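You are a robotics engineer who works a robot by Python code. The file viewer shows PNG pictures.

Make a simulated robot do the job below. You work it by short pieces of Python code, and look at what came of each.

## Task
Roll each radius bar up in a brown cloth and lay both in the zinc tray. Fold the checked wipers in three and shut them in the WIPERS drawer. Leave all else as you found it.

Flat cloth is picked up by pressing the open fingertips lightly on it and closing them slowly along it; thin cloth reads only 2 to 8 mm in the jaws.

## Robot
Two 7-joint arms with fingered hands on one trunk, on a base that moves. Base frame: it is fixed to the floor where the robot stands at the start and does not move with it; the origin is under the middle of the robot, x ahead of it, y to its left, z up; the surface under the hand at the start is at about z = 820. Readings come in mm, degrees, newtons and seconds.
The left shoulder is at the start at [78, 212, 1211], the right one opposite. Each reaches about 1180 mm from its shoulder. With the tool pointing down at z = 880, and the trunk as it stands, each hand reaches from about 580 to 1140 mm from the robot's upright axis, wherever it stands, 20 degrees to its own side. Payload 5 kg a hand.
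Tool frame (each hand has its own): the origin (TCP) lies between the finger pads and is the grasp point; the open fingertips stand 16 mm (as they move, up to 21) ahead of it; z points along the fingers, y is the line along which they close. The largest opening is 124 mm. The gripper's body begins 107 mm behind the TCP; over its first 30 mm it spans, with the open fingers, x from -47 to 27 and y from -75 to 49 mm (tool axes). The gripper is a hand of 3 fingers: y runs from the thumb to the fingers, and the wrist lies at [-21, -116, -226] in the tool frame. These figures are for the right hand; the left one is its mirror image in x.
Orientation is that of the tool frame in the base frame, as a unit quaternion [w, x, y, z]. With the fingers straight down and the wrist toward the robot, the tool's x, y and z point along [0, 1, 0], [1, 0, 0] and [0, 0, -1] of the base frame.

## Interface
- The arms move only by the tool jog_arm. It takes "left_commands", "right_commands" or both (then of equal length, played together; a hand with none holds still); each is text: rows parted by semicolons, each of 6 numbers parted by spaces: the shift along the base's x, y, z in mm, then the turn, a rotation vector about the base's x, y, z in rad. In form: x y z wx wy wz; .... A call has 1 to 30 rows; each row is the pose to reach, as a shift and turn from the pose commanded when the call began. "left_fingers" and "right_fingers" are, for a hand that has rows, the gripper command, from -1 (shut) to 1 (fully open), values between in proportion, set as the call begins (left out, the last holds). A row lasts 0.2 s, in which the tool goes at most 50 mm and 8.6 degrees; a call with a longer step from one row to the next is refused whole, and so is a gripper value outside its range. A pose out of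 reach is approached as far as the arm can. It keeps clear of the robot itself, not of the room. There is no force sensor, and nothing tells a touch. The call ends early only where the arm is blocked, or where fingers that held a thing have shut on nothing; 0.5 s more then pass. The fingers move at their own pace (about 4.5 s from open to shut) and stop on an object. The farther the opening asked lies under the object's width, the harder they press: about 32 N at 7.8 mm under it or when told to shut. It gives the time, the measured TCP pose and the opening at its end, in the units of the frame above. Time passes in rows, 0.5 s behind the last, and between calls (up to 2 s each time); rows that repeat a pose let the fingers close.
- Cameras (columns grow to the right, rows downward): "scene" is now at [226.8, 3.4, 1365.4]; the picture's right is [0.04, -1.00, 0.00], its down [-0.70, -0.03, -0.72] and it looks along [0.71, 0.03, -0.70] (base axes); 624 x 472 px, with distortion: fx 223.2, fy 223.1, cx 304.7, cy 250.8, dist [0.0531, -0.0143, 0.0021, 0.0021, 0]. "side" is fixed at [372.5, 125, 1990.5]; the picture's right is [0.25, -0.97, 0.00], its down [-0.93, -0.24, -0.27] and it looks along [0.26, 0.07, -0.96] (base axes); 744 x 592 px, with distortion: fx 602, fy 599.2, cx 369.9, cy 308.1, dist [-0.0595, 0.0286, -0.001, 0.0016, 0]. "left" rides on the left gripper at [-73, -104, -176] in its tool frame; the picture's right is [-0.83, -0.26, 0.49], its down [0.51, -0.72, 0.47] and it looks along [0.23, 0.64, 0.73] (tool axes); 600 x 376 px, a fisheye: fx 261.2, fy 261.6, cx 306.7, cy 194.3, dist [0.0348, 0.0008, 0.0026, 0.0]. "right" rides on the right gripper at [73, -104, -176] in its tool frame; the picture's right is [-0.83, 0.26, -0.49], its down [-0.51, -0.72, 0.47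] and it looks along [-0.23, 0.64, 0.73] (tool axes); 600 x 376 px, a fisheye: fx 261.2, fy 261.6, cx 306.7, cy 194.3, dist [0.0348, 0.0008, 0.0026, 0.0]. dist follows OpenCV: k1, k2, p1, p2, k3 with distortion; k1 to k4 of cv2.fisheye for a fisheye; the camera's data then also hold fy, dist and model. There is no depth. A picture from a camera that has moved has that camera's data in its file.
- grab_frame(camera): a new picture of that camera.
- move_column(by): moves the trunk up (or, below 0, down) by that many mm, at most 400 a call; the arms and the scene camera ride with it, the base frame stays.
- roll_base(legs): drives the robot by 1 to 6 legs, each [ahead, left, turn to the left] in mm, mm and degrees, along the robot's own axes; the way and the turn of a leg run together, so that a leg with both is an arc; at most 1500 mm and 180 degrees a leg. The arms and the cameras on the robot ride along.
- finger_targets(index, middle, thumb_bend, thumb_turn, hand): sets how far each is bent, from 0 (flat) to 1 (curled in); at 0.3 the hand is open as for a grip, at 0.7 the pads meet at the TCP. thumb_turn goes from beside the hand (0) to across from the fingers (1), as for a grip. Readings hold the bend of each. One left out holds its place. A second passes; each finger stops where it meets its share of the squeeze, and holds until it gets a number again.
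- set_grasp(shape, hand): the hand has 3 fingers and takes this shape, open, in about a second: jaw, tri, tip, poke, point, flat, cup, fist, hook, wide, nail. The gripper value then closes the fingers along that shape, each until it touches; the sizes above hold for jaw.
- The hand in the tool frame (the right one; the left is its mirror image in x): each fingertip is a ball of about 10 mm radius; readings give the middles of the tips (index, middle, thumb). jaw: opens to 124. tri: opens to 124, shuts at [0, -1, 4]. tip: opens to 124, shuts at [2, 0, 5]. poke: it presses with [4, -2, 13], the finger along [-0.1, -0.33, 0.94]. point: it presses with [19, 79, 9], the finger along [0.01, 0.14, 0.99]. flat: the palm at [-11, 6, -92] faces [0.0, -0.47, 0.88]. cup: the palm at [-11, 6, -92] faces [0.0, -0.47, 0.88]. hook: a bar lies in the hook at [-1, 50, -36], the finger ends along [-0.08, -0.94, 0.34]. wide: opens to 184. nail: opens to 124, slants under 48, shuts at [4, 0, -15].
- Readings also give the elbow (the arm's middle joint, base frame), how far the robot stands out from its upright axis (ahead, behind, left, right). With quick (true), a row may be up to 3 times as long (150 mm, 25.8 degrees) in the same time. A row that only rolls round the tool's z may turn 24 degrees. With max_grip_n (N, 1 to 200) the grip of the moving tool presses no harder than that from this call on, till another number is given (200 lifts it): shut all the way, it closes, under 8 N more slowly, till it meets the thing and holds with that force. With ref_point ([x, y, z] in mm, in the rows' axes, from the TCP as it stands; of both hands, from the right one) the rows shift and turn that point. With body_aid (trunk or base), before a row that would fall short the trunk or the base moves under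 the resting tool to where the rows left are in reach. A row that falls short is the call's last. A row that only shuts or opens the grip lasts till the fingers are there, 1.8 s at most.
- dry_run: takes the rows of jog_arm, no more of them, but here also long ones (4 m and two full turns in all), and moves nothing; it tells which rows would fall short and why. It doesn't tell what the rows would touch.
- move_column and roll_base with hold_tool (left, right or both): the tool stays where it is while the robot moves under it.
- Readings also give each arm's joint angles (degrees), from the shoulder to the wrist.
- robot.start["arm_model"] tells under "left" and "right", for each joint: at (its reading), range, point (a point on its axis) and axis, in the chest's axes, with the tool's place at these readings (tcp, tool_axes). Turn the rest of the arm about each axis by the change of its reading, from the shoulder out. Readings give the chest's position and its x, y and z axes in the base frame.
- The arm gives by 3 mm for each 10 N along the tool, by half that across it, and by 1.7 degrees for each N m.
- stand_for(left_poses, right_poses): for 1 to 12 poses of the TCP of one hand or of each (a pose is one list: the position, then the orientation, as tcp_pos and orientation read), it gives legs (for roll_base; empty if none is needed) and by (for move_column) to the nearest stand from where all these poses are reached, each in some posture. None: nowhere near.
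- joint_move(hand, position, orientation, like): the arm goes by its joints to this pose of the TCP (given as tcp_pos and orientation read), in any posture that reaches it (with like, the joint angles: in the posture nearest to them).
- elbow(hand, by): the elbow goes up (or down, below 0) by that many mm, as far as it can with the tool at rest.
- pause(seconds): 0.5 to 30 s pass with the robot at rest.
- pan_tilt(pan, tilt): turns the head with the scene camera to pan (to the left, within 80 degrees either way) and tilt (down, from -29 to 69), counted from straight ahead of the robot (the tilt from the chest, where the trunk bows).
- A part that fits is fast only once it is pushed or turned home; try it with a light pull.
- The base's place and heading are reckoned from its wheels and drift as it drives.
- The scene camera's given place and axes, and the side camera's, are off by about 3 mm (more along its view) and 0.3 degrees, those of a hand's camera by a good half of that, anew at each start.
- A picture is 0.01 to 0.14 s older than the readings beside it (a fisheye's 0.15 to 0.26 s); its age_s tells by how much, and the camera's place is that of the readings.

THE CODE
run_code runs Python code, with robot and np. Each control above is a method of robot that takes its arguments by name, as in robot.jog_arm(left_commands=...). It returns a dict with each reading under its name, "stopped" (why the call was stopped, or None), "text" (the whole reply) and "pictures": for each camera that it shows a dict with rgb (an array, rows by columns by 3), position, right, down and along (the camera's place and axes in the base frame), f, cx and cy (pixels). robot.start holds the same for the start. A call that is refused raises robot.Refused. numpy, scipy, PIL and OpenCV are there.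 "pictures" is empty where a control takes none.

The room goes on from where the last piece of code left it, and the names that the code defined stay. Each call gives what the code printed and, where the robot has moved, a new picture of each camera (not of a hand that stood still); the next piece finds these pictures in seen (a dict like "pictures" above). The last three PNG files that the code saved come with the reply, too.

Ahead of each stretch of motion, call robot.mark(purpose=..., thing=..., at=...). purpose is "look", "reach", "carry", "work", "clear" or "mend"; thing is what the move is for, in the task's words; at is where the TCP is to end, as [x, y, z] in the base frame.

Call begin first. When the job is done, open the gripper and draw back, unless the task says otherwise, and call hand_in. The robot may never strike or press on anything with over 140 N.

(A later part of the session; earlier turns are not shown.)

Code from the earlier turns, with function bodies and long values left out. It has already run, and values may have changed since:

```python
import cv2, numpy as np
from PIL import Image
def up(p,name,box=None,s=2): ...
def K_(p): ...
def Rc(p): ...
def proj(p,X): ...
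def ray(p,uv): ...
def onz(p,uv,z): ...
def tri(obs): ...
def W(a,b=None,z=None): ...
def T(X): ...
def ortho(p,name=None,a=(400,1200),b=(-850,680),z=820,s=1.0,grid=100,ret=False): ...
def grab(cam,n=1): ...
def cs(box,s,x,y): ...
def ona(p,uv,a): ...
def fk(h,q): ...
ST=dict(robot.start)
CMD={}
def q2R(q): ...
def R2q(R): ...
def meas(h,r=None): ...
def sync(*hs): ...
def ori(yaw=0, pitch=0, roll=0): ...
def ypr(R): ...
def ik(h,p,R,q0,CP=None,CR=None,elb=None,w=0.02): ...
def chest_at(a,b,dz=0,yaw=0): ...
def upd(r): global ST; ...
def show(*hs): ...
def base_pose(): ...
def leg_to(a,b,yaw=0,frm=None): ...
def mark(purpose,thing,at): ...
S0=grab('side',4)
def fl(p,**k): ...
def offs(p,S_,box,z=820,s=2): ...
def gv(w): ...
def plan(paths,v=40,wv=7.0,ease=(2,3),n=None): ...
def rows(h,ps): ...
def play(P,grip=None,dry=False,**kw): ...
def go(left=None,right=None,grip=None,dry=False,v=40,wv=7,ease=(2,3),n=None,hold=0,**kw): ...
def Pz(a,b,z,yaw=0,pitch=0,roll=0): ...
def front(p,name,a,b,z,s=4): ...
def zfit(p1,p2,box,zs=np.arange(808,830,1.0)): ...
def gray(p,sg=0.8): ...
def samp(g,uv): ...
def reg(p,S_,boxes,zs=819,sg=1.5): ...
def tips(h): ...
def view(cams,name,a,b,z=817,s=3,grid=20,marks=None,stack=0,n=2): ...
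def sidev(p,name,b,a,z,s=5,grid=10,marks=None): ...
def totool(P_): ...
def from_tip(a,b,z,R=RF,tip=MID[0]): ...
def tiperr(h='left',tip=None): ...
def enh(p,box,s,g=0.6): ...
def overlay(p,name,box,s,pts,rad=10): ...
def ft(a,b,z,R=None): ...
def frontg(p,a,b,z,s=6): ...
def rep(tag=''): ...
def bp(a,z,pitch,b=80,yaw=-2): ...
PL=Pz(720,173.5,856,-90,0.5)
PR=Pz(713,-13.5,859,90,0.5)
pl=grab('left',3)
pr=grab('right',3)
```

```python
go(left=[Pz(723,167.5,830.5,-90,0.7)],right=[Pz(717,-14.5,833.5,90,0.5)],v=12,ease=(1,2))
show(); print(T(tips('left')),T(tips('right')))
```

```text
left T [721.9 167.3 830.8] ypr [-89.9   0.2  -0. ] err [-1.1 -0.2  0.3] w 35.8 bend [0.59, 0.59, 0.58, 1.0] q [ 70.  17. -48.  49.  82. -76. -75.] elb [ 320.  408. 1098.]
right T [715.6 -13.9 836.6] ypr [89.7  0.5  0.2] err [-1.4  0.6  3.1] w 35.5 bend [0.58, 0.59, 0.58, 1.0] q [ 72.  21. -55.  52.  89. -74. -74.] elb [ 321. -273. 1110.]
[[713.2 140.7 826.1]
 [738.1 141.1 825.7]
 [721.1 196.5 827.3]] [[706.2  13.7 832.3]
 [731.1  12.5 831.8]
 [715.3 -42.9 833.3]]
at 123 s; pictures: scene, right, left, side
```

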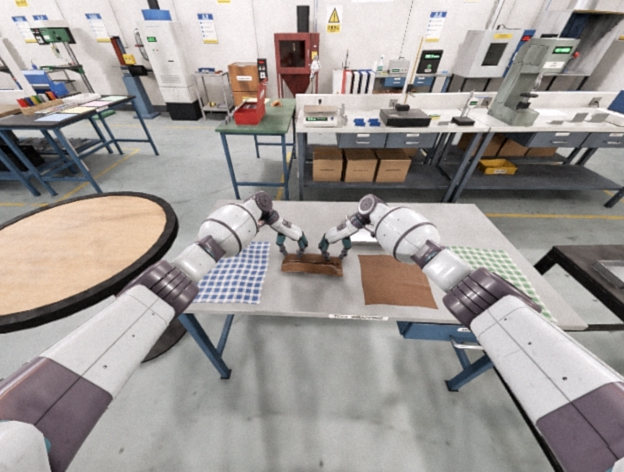

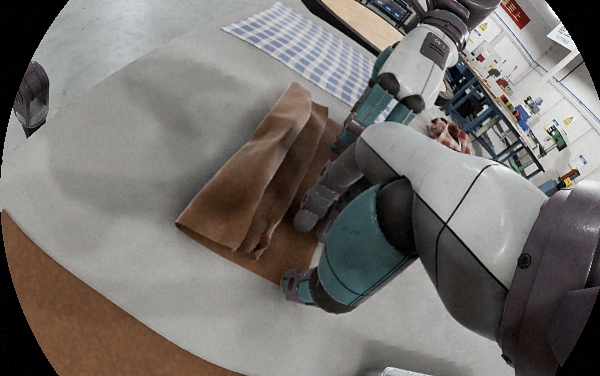

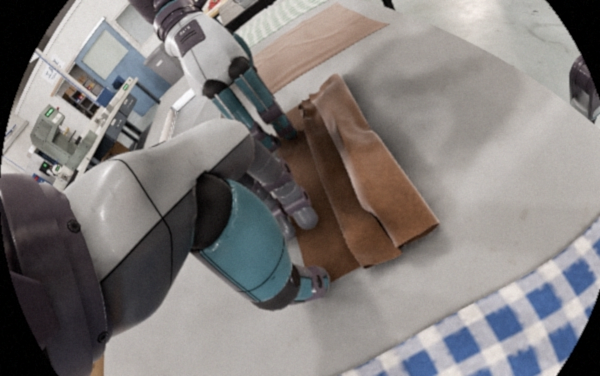

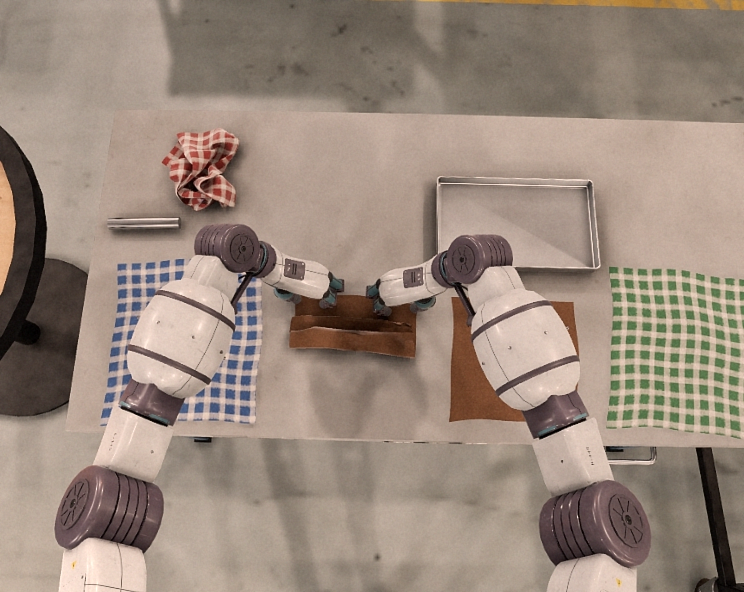

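```python
go(left=[Pz(723,167.0,828.2,-90,2.0)],right=[Pz(717,-14.5,833.3,90,1.6)],n=1)
show(); print(T(tips('left')),T(tips('right')))
eL=T(meas('left')[0]-CMD['left'][0])[2]
if eL>1.2:
    go(left=[Pz(723,150.0,828.4,-90,2.0)],right=[Pz(717,2.5,833.5,90,1.6)],grip={'left':0,'right':0},n=6,ease=(0,0),hold=1)
    show(); print(T(tips('left')),T(tips('right')))
    pl=grab('left',3); pr=grab('right',3)
    Image.fromarray(np.concatenate([enh(pl,(200,50,480,330),3,.8),enh(pr,(130,50,410,330),3,.8)],1)).save('h.png')
```

```text
left T [722.1 167.2 832. ] ypr [-89.9   1.1   0.3] err [-0.9  0.2  3.8] w 33.0 bend [0.59, 0.59, 0.6, 1.0] q [ 70.  17. -47.  49.  83. -76. -76.] elb [ 319.  409. 1097.]
right T [715.3 -14.3 837. ] ypr [89.7  1.4  0.1] err [-1.7  0.2  3.7] w 35.2 bend [0.58, 0.59, 0.58, 1.0] q [ 72.  21. -54.  51.  90. -74. -74.] elb [ 320. -273. 1109.]
[[713.4 140.5 827.6]
 [738.3 141.  827.4]
 [722.5 196.2 827.7]] [[705.9  13.5 833.1]
 [730.8  12.3 832.6]
 [715.  -43.2 833.2]]
left T [722.5 151.4 832.1] ypr [-89.8   1.2   0.2] err [-0.5  1.4  3.7] w 0.0 bend [0.68, 0.71, 0.7, 1.0] q [ 70.  16. -48.  49.  82. -76. -75.] elb [ 322.  400. 1096.]
right T [715.9   2.1 837.7] ypr [89.6  1.5  0.1] err [-1.1 -0.4  4.2] w 0.0 bend [0.7, 0.71, 0.7, 1.0] q [ 72.  20. -55.  51.  89. -73. -73.] elb [ 323. -265. 1108.]
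[[713.4 144.7 825.7]
 [738.3 148.2 828. ]
 [723.4 162.6 826.9]] [[706.9   7.2 832.9]
 [732.2   4.4 833.2]
 [716.  -10.5 832.4]]
at 126 s; pictures: scene, right, left, side, h.png
```

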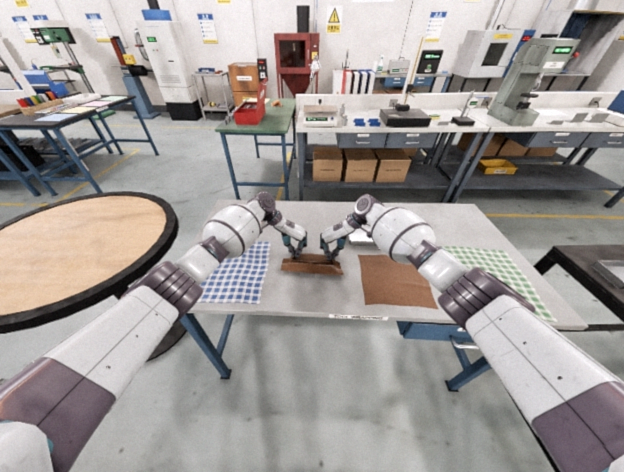

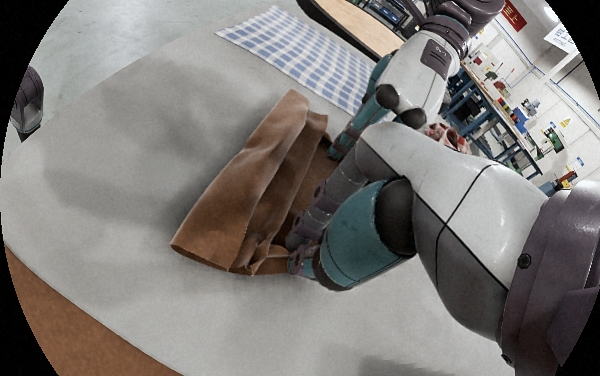

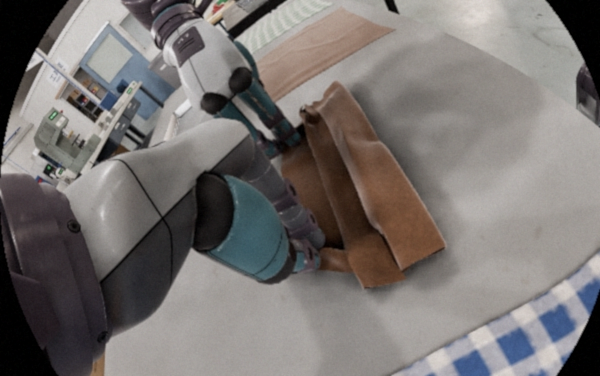

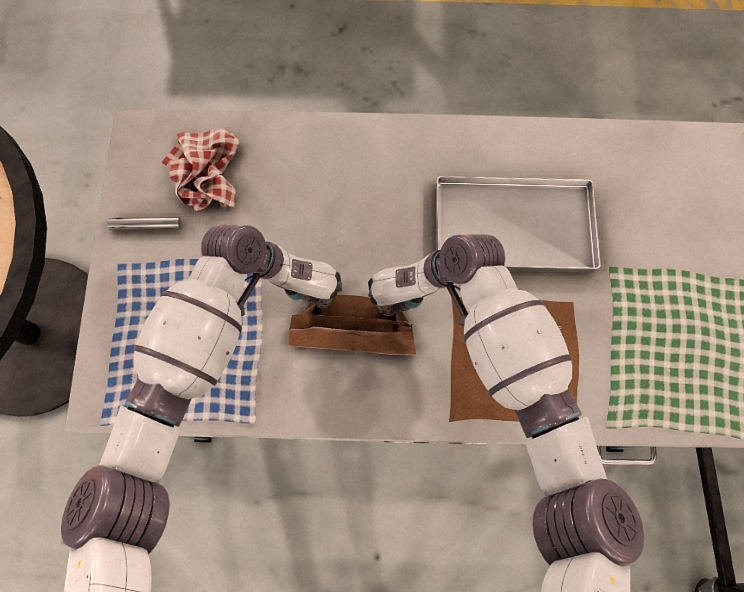

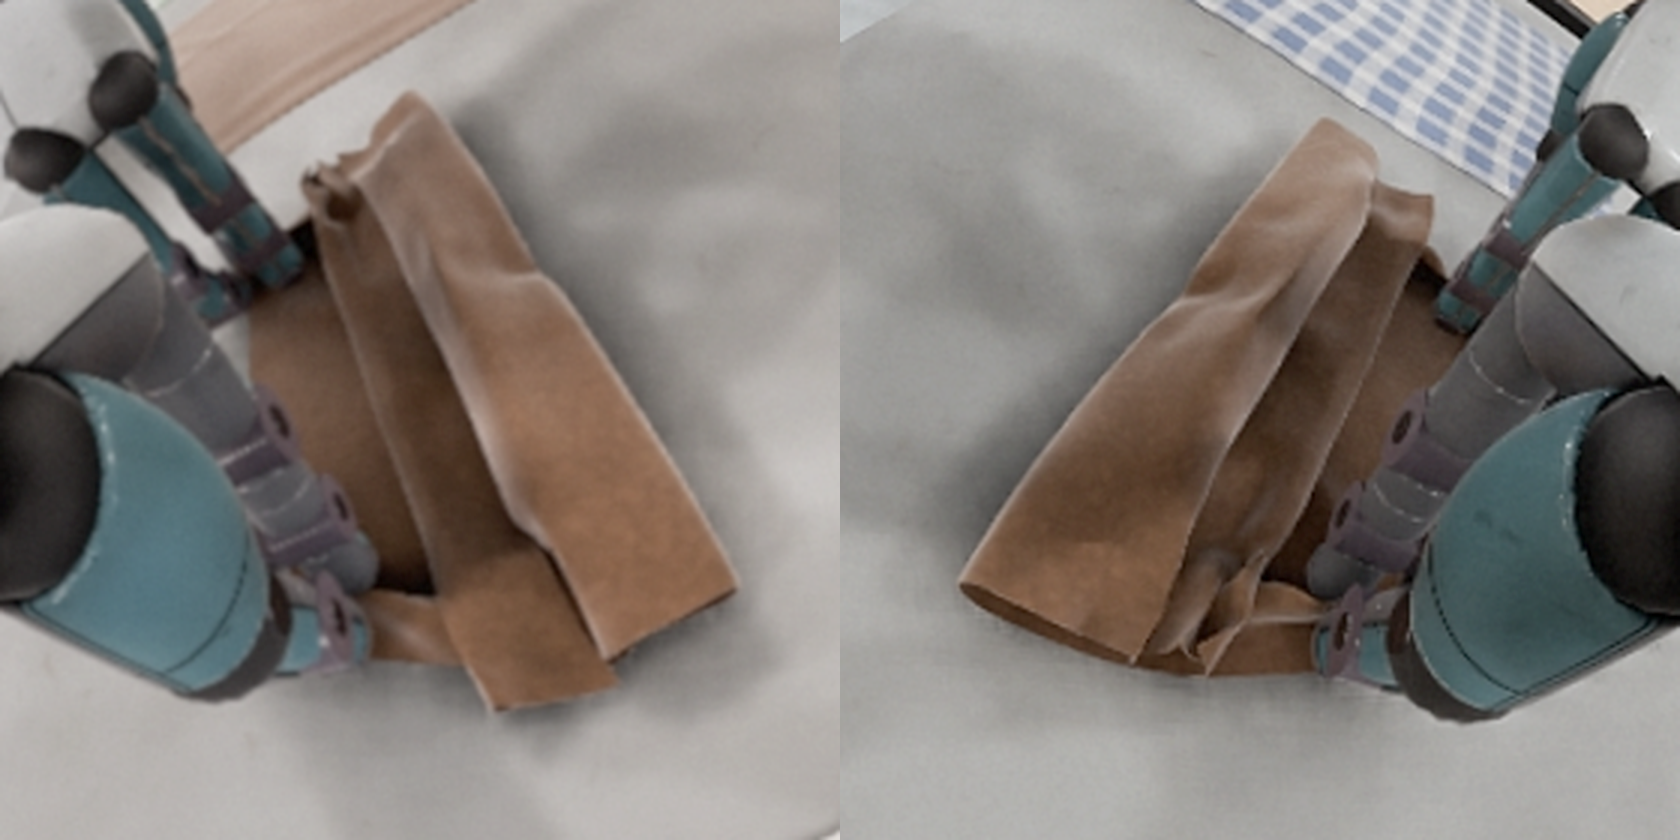

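```python
def ramp(d,th,l0,ab,r=13):
    t=np.radians(th); L=l0+d-r*t
    return ab-d+r*np.sin(t)+L*np.cos(t), r*(1-np.cos(t))+L*np.sin(t)
def two(aL,aR,h,sp,roll=0):
    return Pz(aL,167+sp,817+4.5+h,-90,0,roll),Pz(aR,-14.5-sp,821.5+4.5+h,90,0,roll)
mark('work','brown cloth round the radius bar',W(690,160,900))
w=[]
for d,th,sp in((0,25,-12),(5,45,-8),(40,45,-4)):
    aL,h=ramp(d,th,72,651); aR,_=ramp(d,th,68,649); w.append(two(aL,aR,h,sp)); print(aL,aR,h)
go(left=[x[0] for x in w],right=[x[1] for x in w],v=9,ease=(1,2))
show()
def look2(bl=(200,30,500,330),br=(100,30,400,330),s=2.8):
    global pl,pr
    pl=grab('left',3); pr=grab('right',3)
    Image.fromarray(np.concatenate([enh(pl,bl,s,.8),enh(pr,br,s,.8)],1)).save('h.png')
look2()
ps=grab('side',3); ortho(ps,'v.png',(500,780),(-90,250),z=825,s=3,grid=20)
```

```text
716.6073302201856 710.9820990720391 29.24928756626403
702.4199255322819 697.5914984075357 51.035149221431695
692.1686628738111 687.3402357490648 75.78388656296086
left T [691.5 162.3 897. ] ypr [-89.7  -0.3  -0.2] err [-0.6 -0.7 -0.3] w 0.0 bend [0.7, 0.72, 0.7, 1.0] q [ 70.  23. -48.  64.  83. -79. -64.] elb [ 306.  452. 1101.]
right T [686.2  -9.2 903. ] ypr [89.6  0.4  0.3] err [-1.1  1.3  1.2] w 0.0 bend [0.69, 0.73, 0.7, 1.0] q [ 72.  26. -55.  66.  89. -76. -63.] elb [ 308. -317. 1120.]
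at 130 s; pictures: scene, right, left, side, h.png, v.png
```

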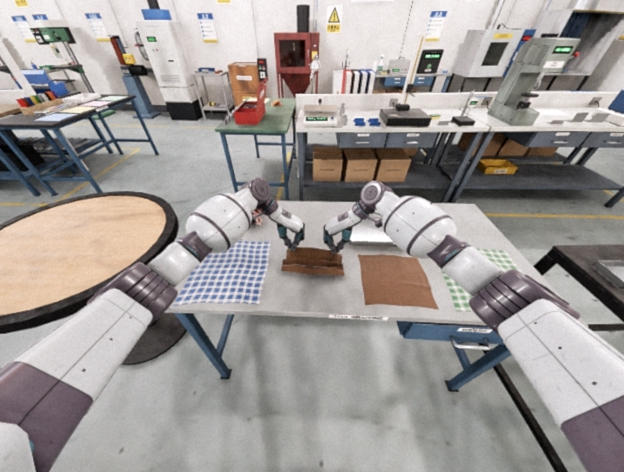

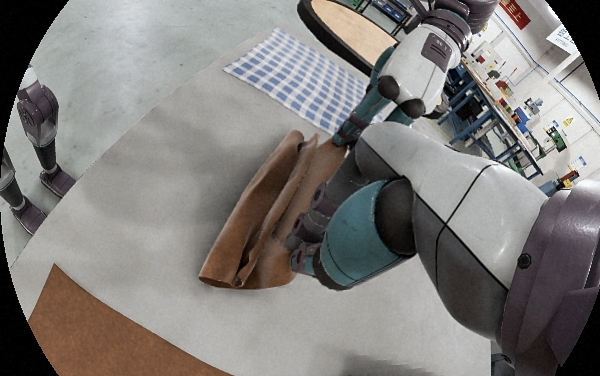

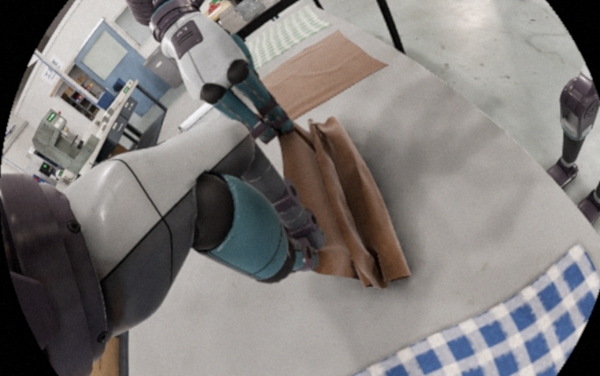

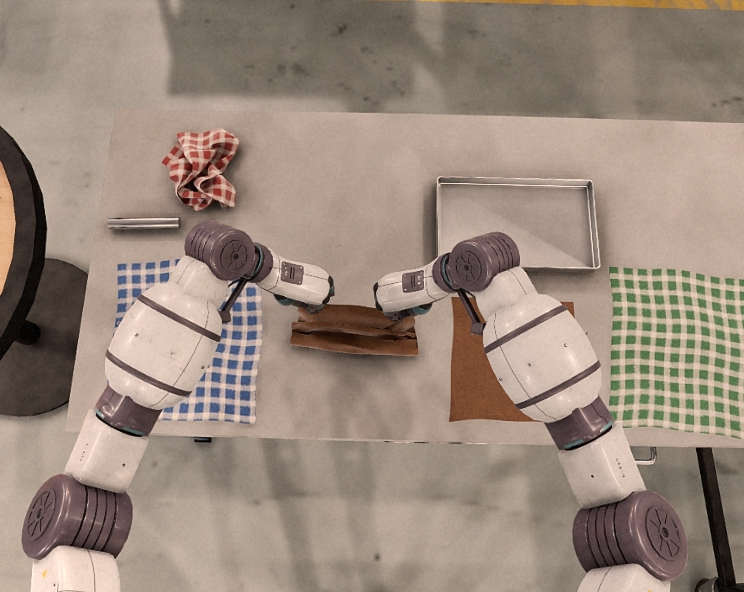

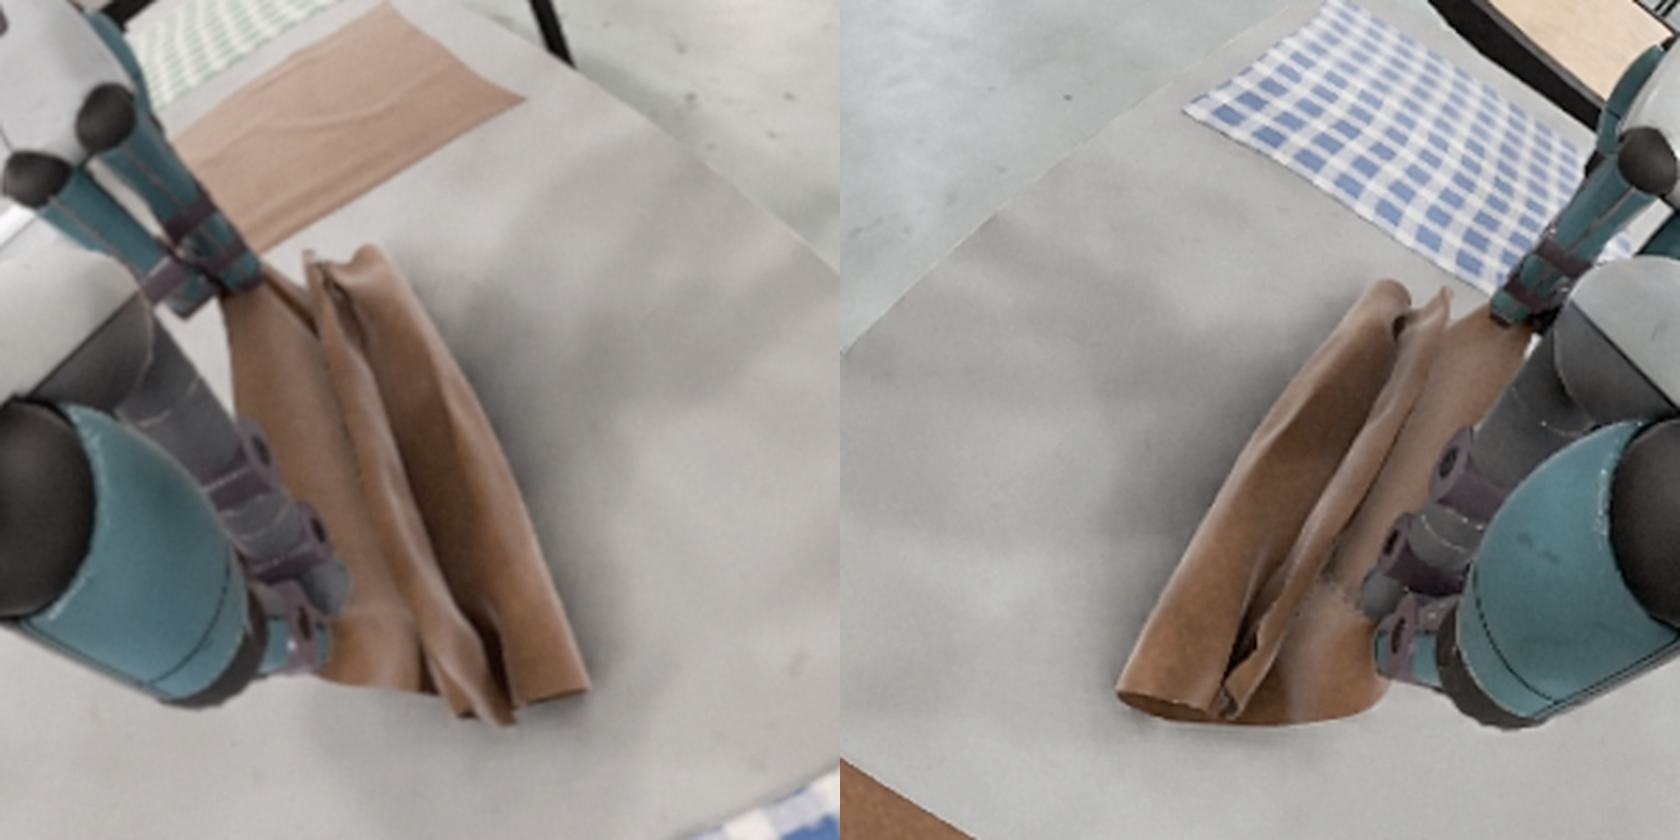

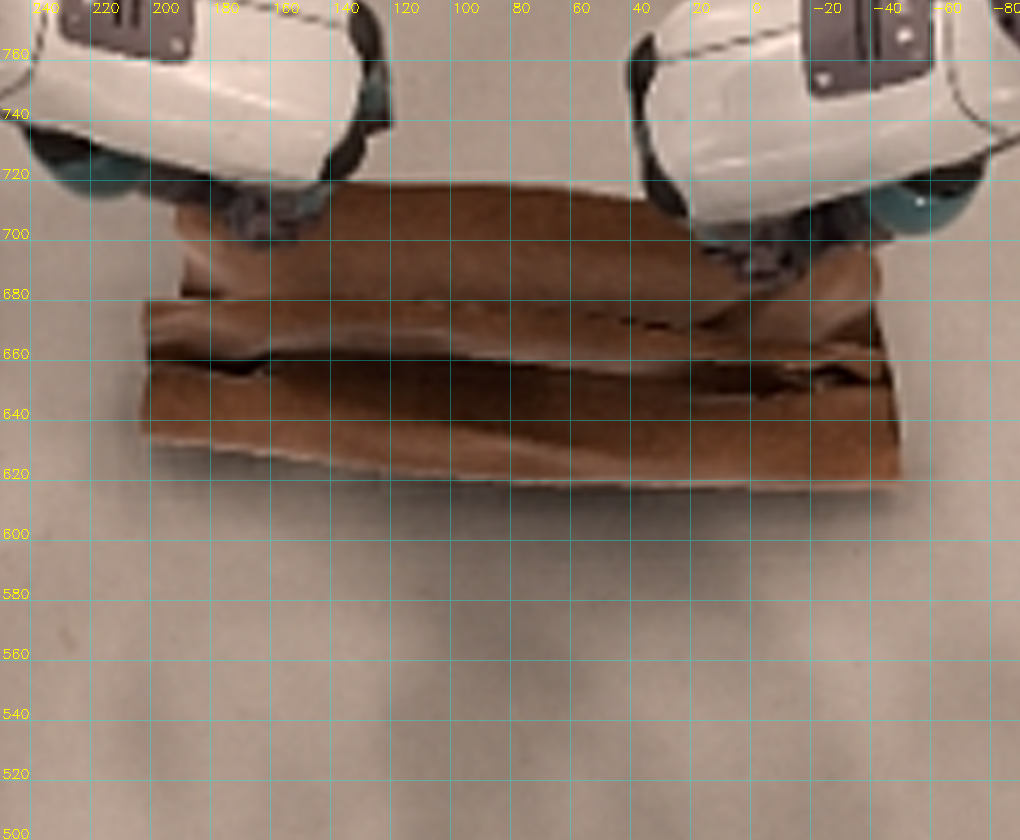

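```python
w=[two(680,676,97,-2),two(667,664,117,0)]
go(left=[x[0] for x in w],right=[x[1] for x in w],v=9,ease=(1,2))
show()
look2()
ps=grab('side',3); ortho(ps,'v.png',(500,780),(-90,250),z=830,s=3,grid=20)
```

```text
left T [667.1 164.5 938. ] ypr [-89.7  -0.1  -0.2] err [ 0.1 -2.5 -0.5] w 0.0 bend [0.69, 0.72, 0.7, 1.0] q [ 69.  26. -47.  73.  83. -82. -59.] elb [ 296.  478. 1103.]
right T [663.2 -12.4 943.3] ypr [89.6  0.6  0.3] err [-0.8  2.1  0.3] w 0.0 bend [0.69, 0.73, 0.7, 1.0] q [ 72.  30. -54.  74.  89. -77. -58.] elb [ 299. -343. 1127.]
at 135 s; pictures: scene, right, left, side, h.png, v.png
```

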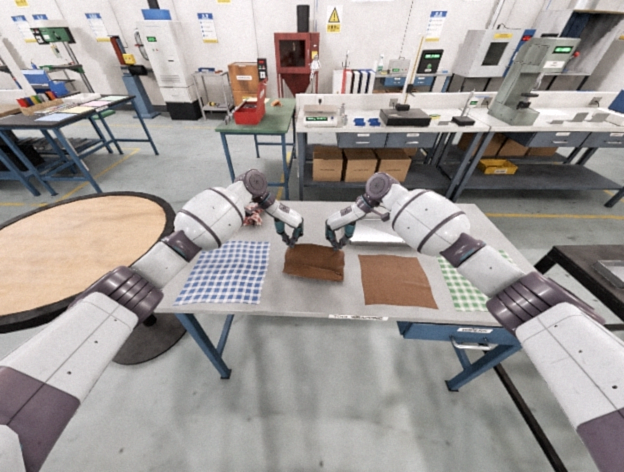

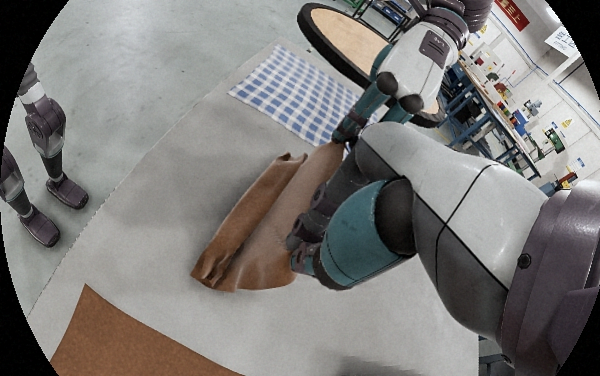

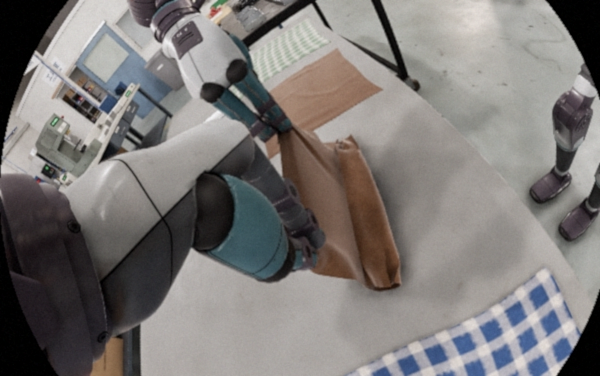

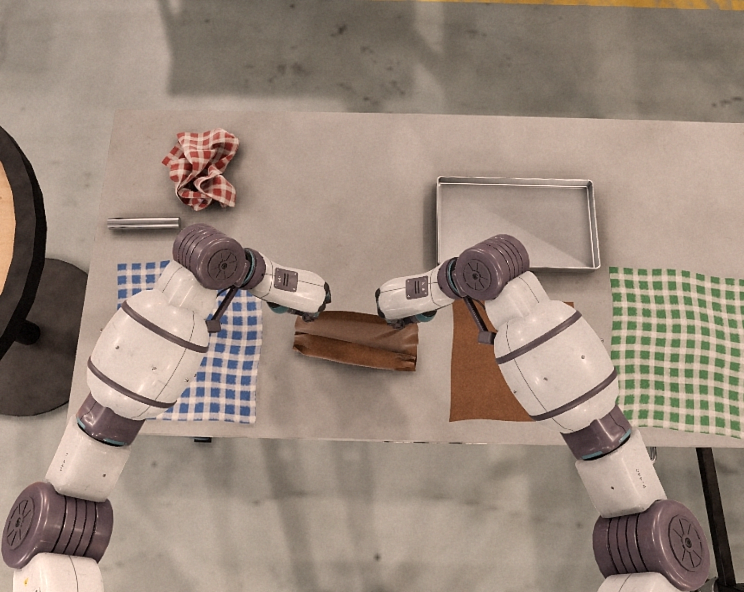

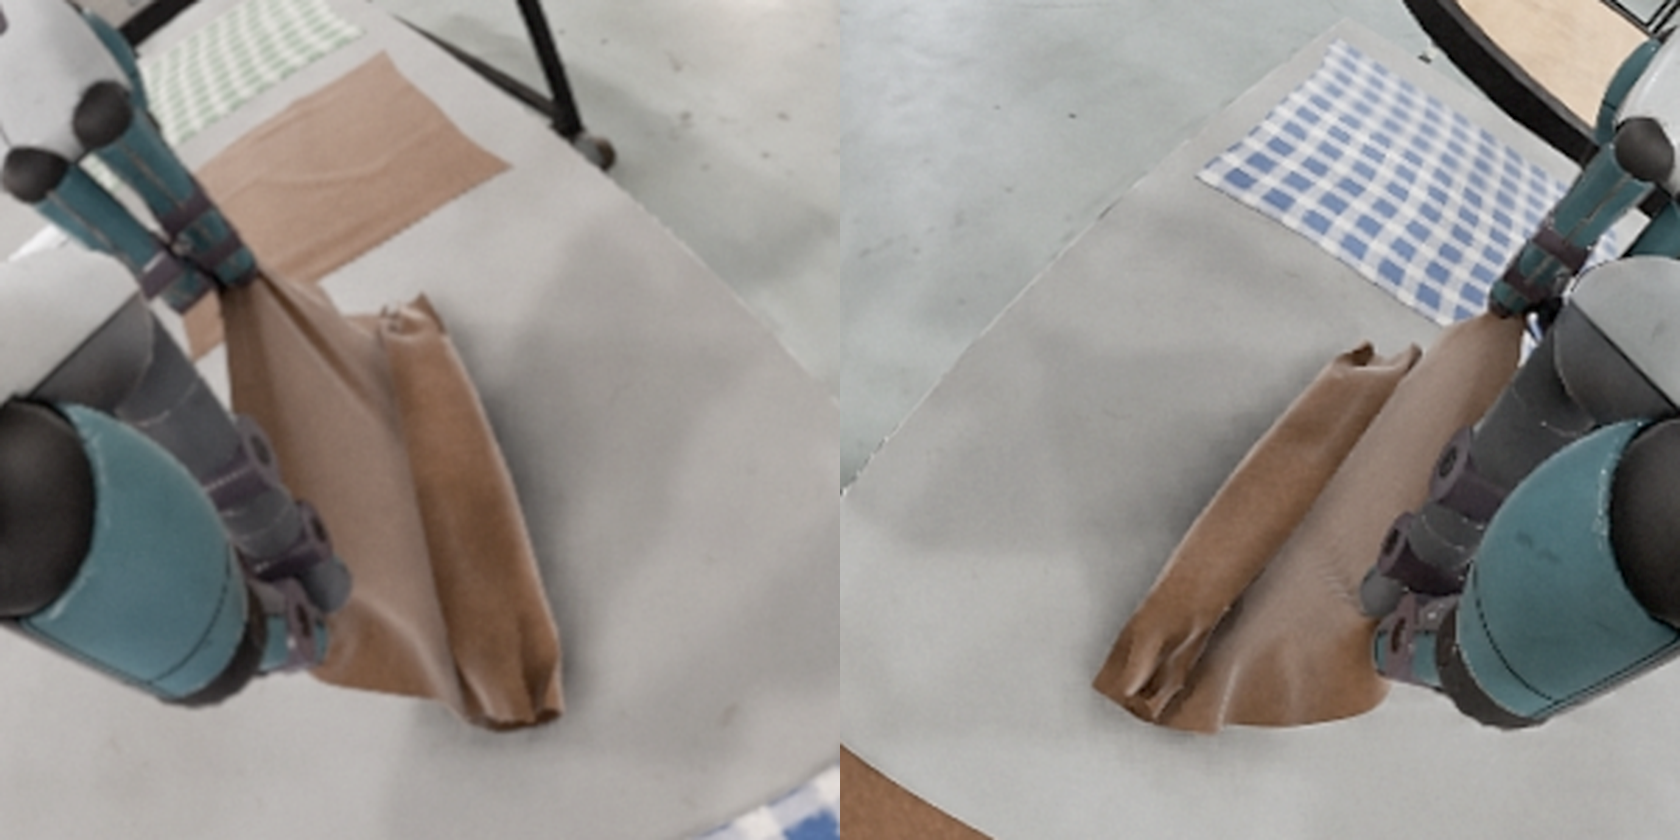

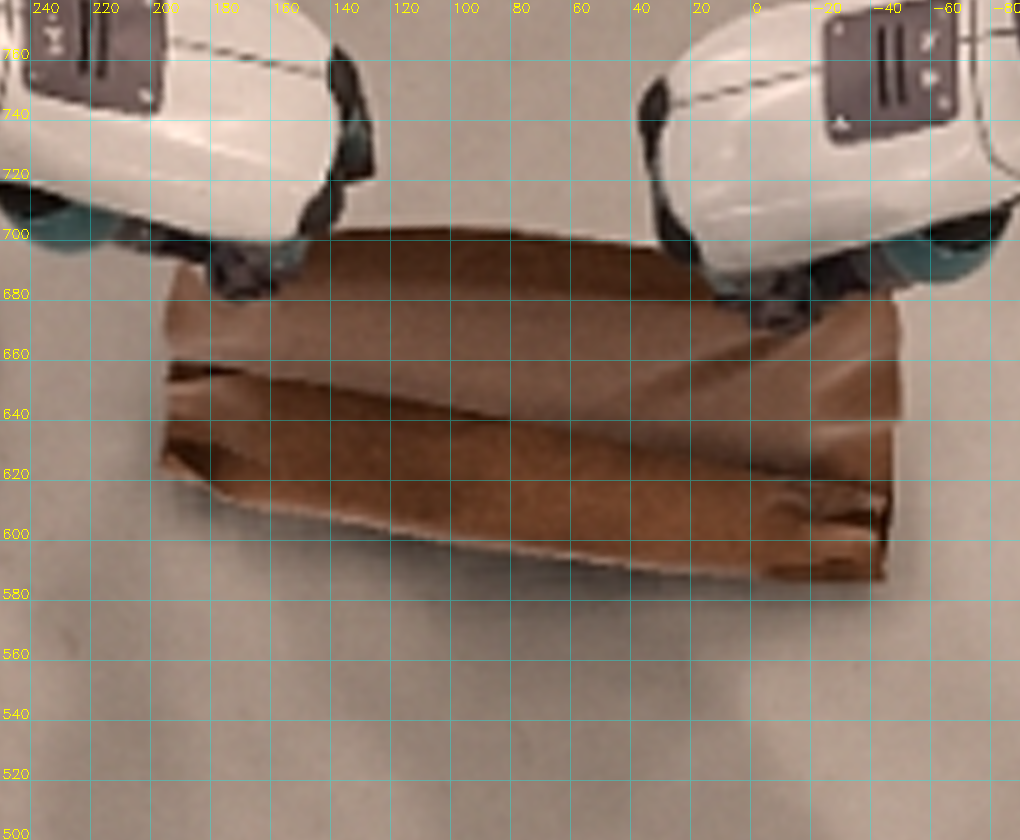

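```python
pl=grab('left',6); pr=grab('right',6); pc=grab('scene',6)
Image.fromarray(np.concatenate([enh(pl,(320,120,420,310),6,.7),enh(pr,(170,130,330,320),6,.7)],1)).save('h.png')
Image.fromarray(enh(pc,(265,225,365,295),10,.7)).save('c.png')
```

```text
at 138 s; pictures: h.png, c.png
```

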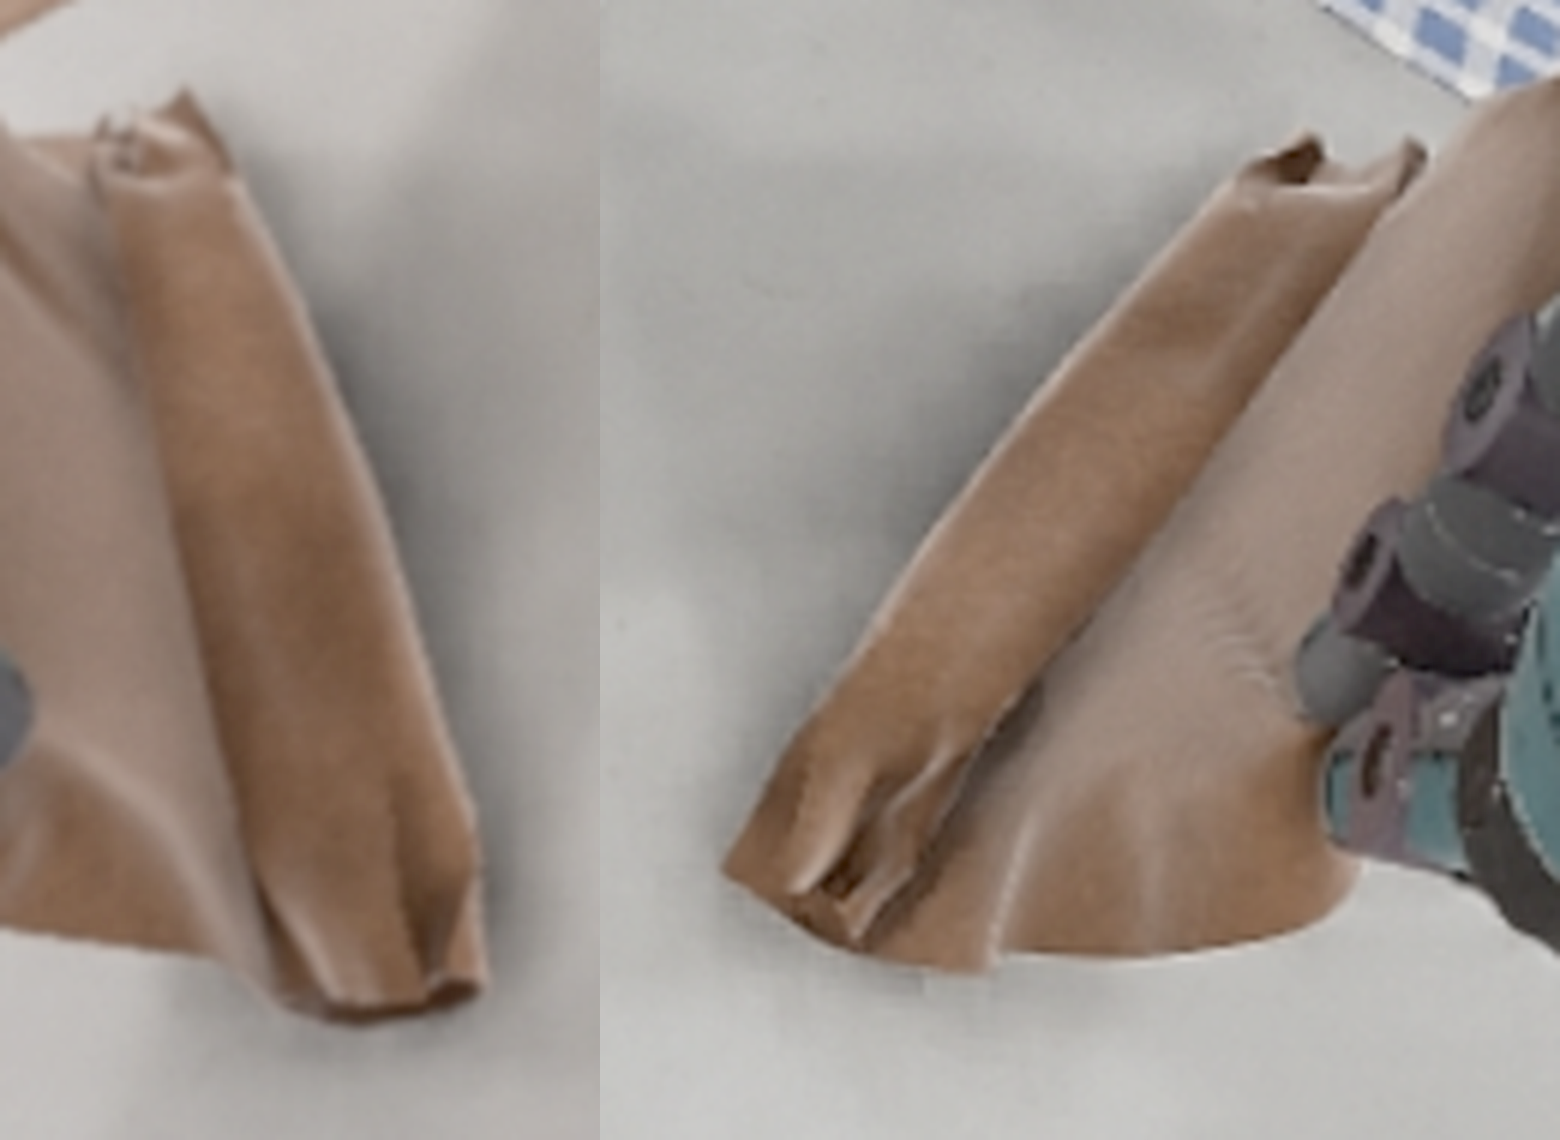

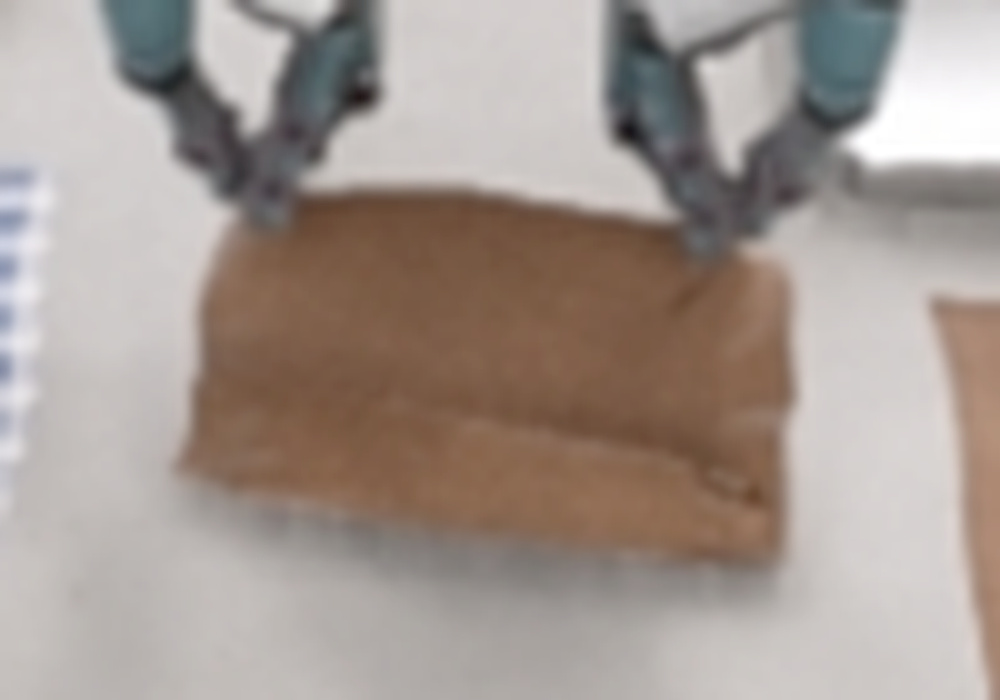

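```python
def wrap(th,l,ac,hc=14,r=16):
    t=np.radians(th); L=l-r*t
    return ac+r*np.sin(t)+L*np.cos(t), hc-r*np.cos(t)+L*np.sin(t)
L_=[];R_=[]
for th,sl,tilt in((90,-2,0),(115,-3,4),(140,-3,9),(165,-1,14),(184,0,18)):
    aL,hL=wrap(th,133+sl,620.5); aR,hR=wrap(th-2,139+sl,598.5)
    L_.append(Pz(aL,163-(th-70)*0.07,821.5+hL,-90,0,tilt)); R_.append(Pz(aR,-11-(th-70)*0.07,826+hR,90,0,-tilt)); print(th,aL,hL,aR,hR)
print(T(L_[-1][1][:,2]),T(R_[-1][1][:,2]))
mark('work','brown cloth round the radius bar',L_[-1][0])
go(left=L_,right=R_,v=16,ease=(2,3))
show()
look2((150,30,450,330),(150,30,450,330))
ps=grab('side',3); ortho(ps,'v.png',(460,740),(-90,250),z=830,s=3,grid=20)
```

```text
90 636.5 119.86725877128166 618.4138558169037 125.79888544681314
115 593.6325380357274 109.47668344934995 572.4183809660627 116.39331854957425
140 561.1476191073505 84.68907754583213 536.7768688812322 91.10588055976642
165 541.6455626882916 51.693401683844186 514.7371495603104 56.33994144964051
184 537.9652057433422 24.26767533251712 509.81931031501995 26.912954785922757
[ 0.3  0.  -1. ] [ 0.3 -0.  -1. ]
left T [538.2 154.6 845.9] ypr [-90.   -0.2  18. ] err [ 0.2 -0.4  0.1] w 0.0 bend [0.69, 0.72, 0.7, 1.0] q [ 49.  39. -49. 103.  66. -60. -53.] elb [ 163.  568. 1032.]
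right T [509.5 -17.7 853.7] ypr [ 89.8   0.3 -17.7] err [-0.3  1.3  0.8] w 0.0 bend [0.69, 0.73, 0.7, 1.0] q [ 52.  46. -56. 108.  70. -54. -50.] elb [ 156. -457. 1074.]
at 142 s; pictures: scene, right, left, side, h.png, v.png
```

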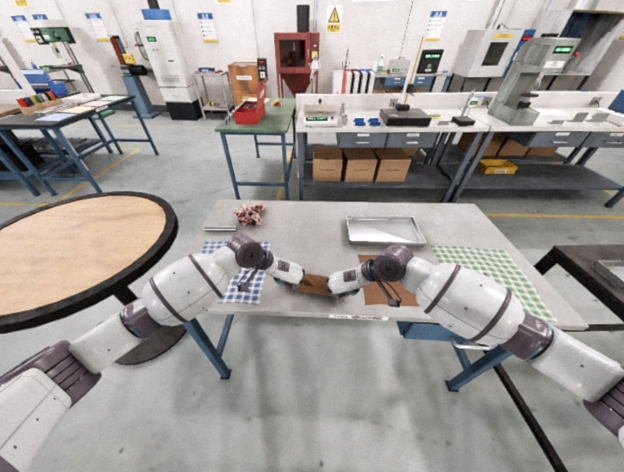

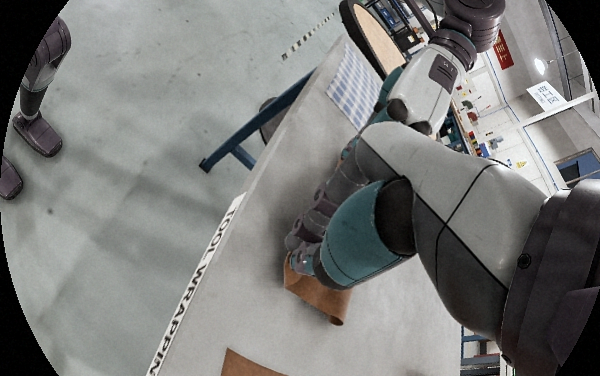

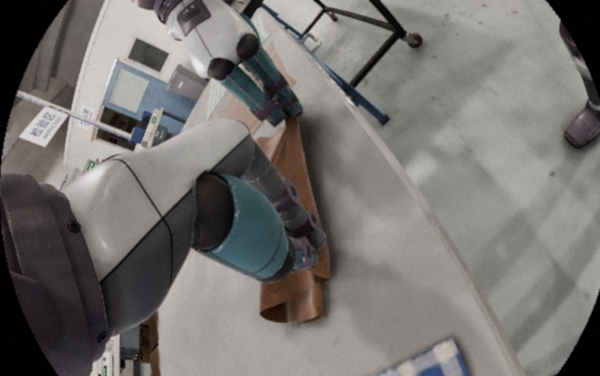

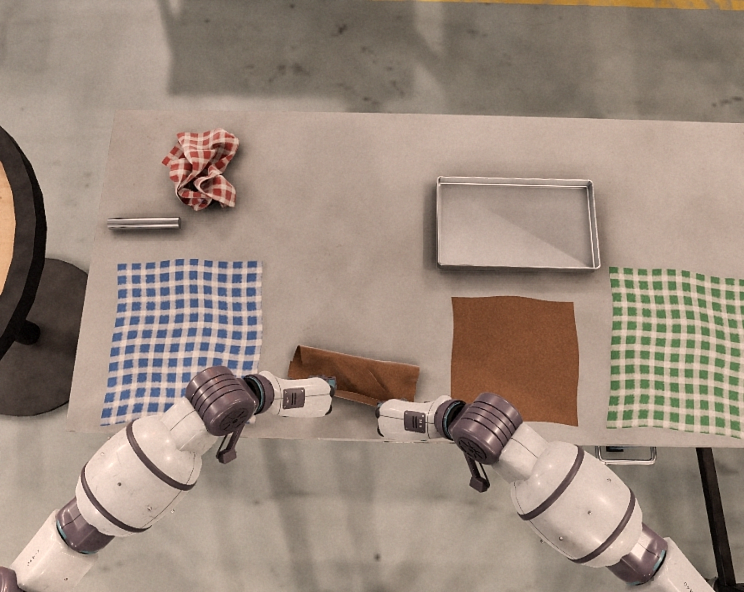

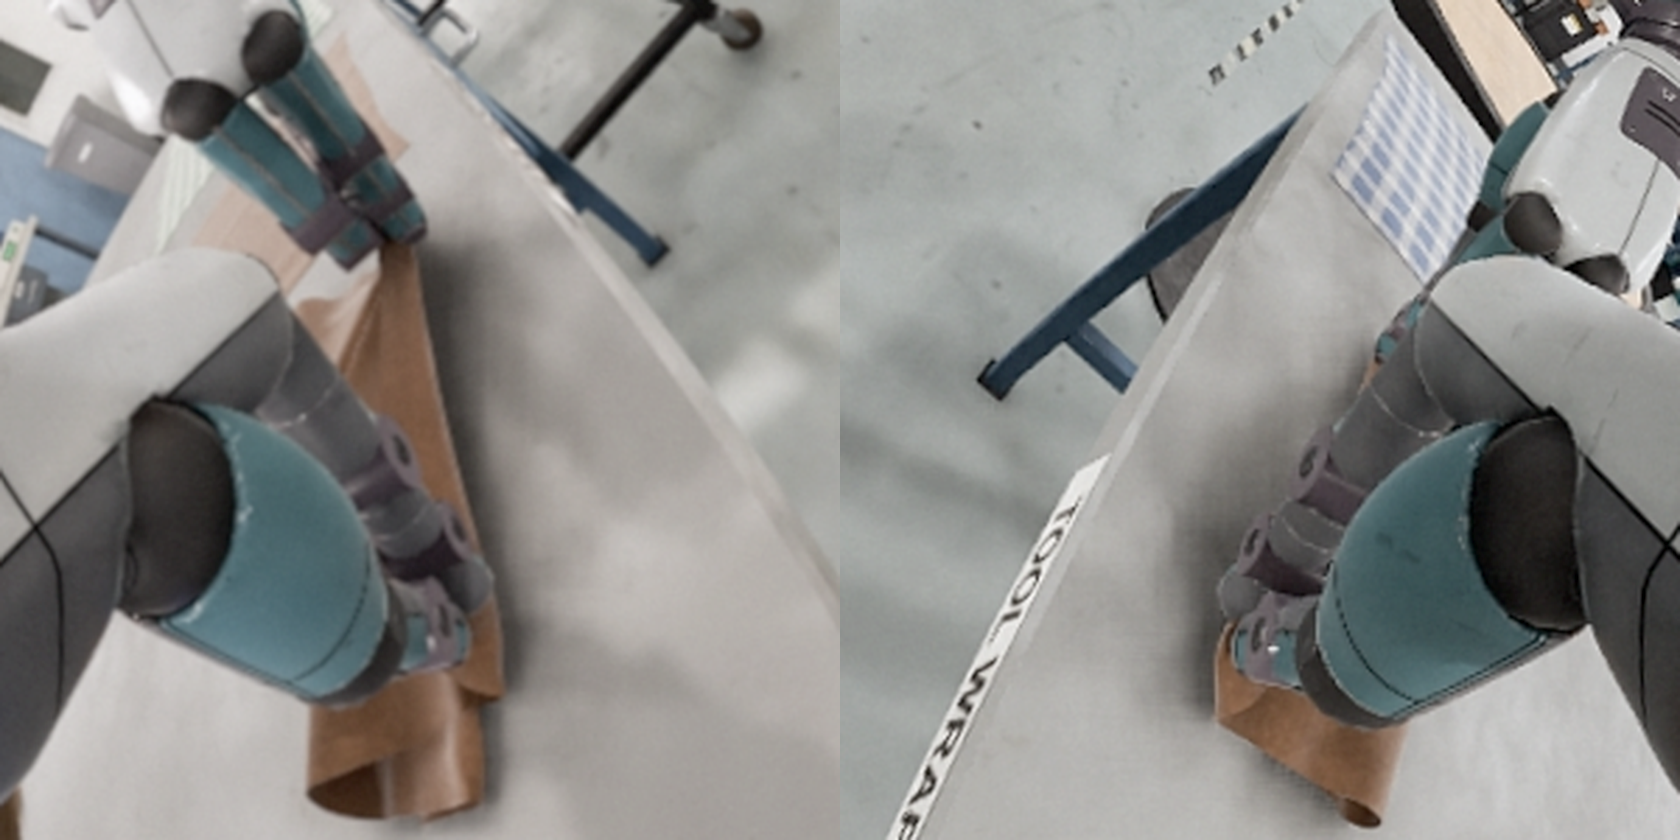

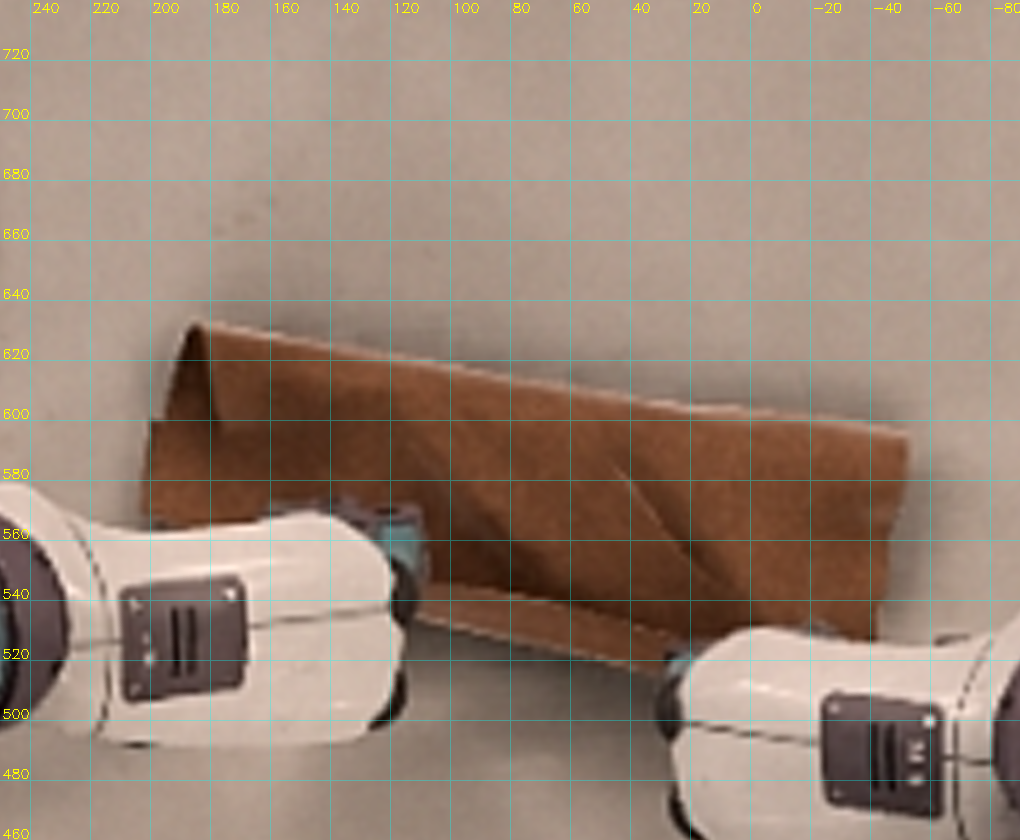

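```python
mark('clear','brown cloth',W(545,175,900))
go(left=[Pz(540,160,840,-90,0,18)],right=[Pz(512,-23,846,90,0,-18)],grip={'left':36,'right':36},n=6,ease=(0,0))
go(left=[Pz(535,168,868,-86,0,14),Pz(530,190,905,-50,8,0)],right=[Pz(508,-32,873,86,0,-14),Pz(520,-75,915,55,8,0)],v=30,wv=7.5)
show()
look2((150,30,450,330),(150,30,450,330))
ps=grab('side',3); ortho(ps,'v.png',(460,740),(-90,250),z=830,s=3,grid=20)
```

```text
left T [529.7 189.9 904.3] ypr [-49.8   7.8  -0.2] err [-0.3 -0.1 -0.7] w 35.2 bend [0.58, 0.59, 0.59, 1.0] q [ 42.  42. -38. 112.  56. -59.  -7.] elb [ 120.  596. 1027.]
right T [519.2 -74.8 915.4] ypr [54.6  8.3  0.5] err [-0.8  0.2  0.4] w 37.4 bend [0.59, 0.59, 0.58, 1.0] q [ 48.  52. -45. 112.  69. -52. -13.] elb [ 118. -495. 1093.]
at 146 s; pictures: scene, right, left, side, h.png, v.png
```

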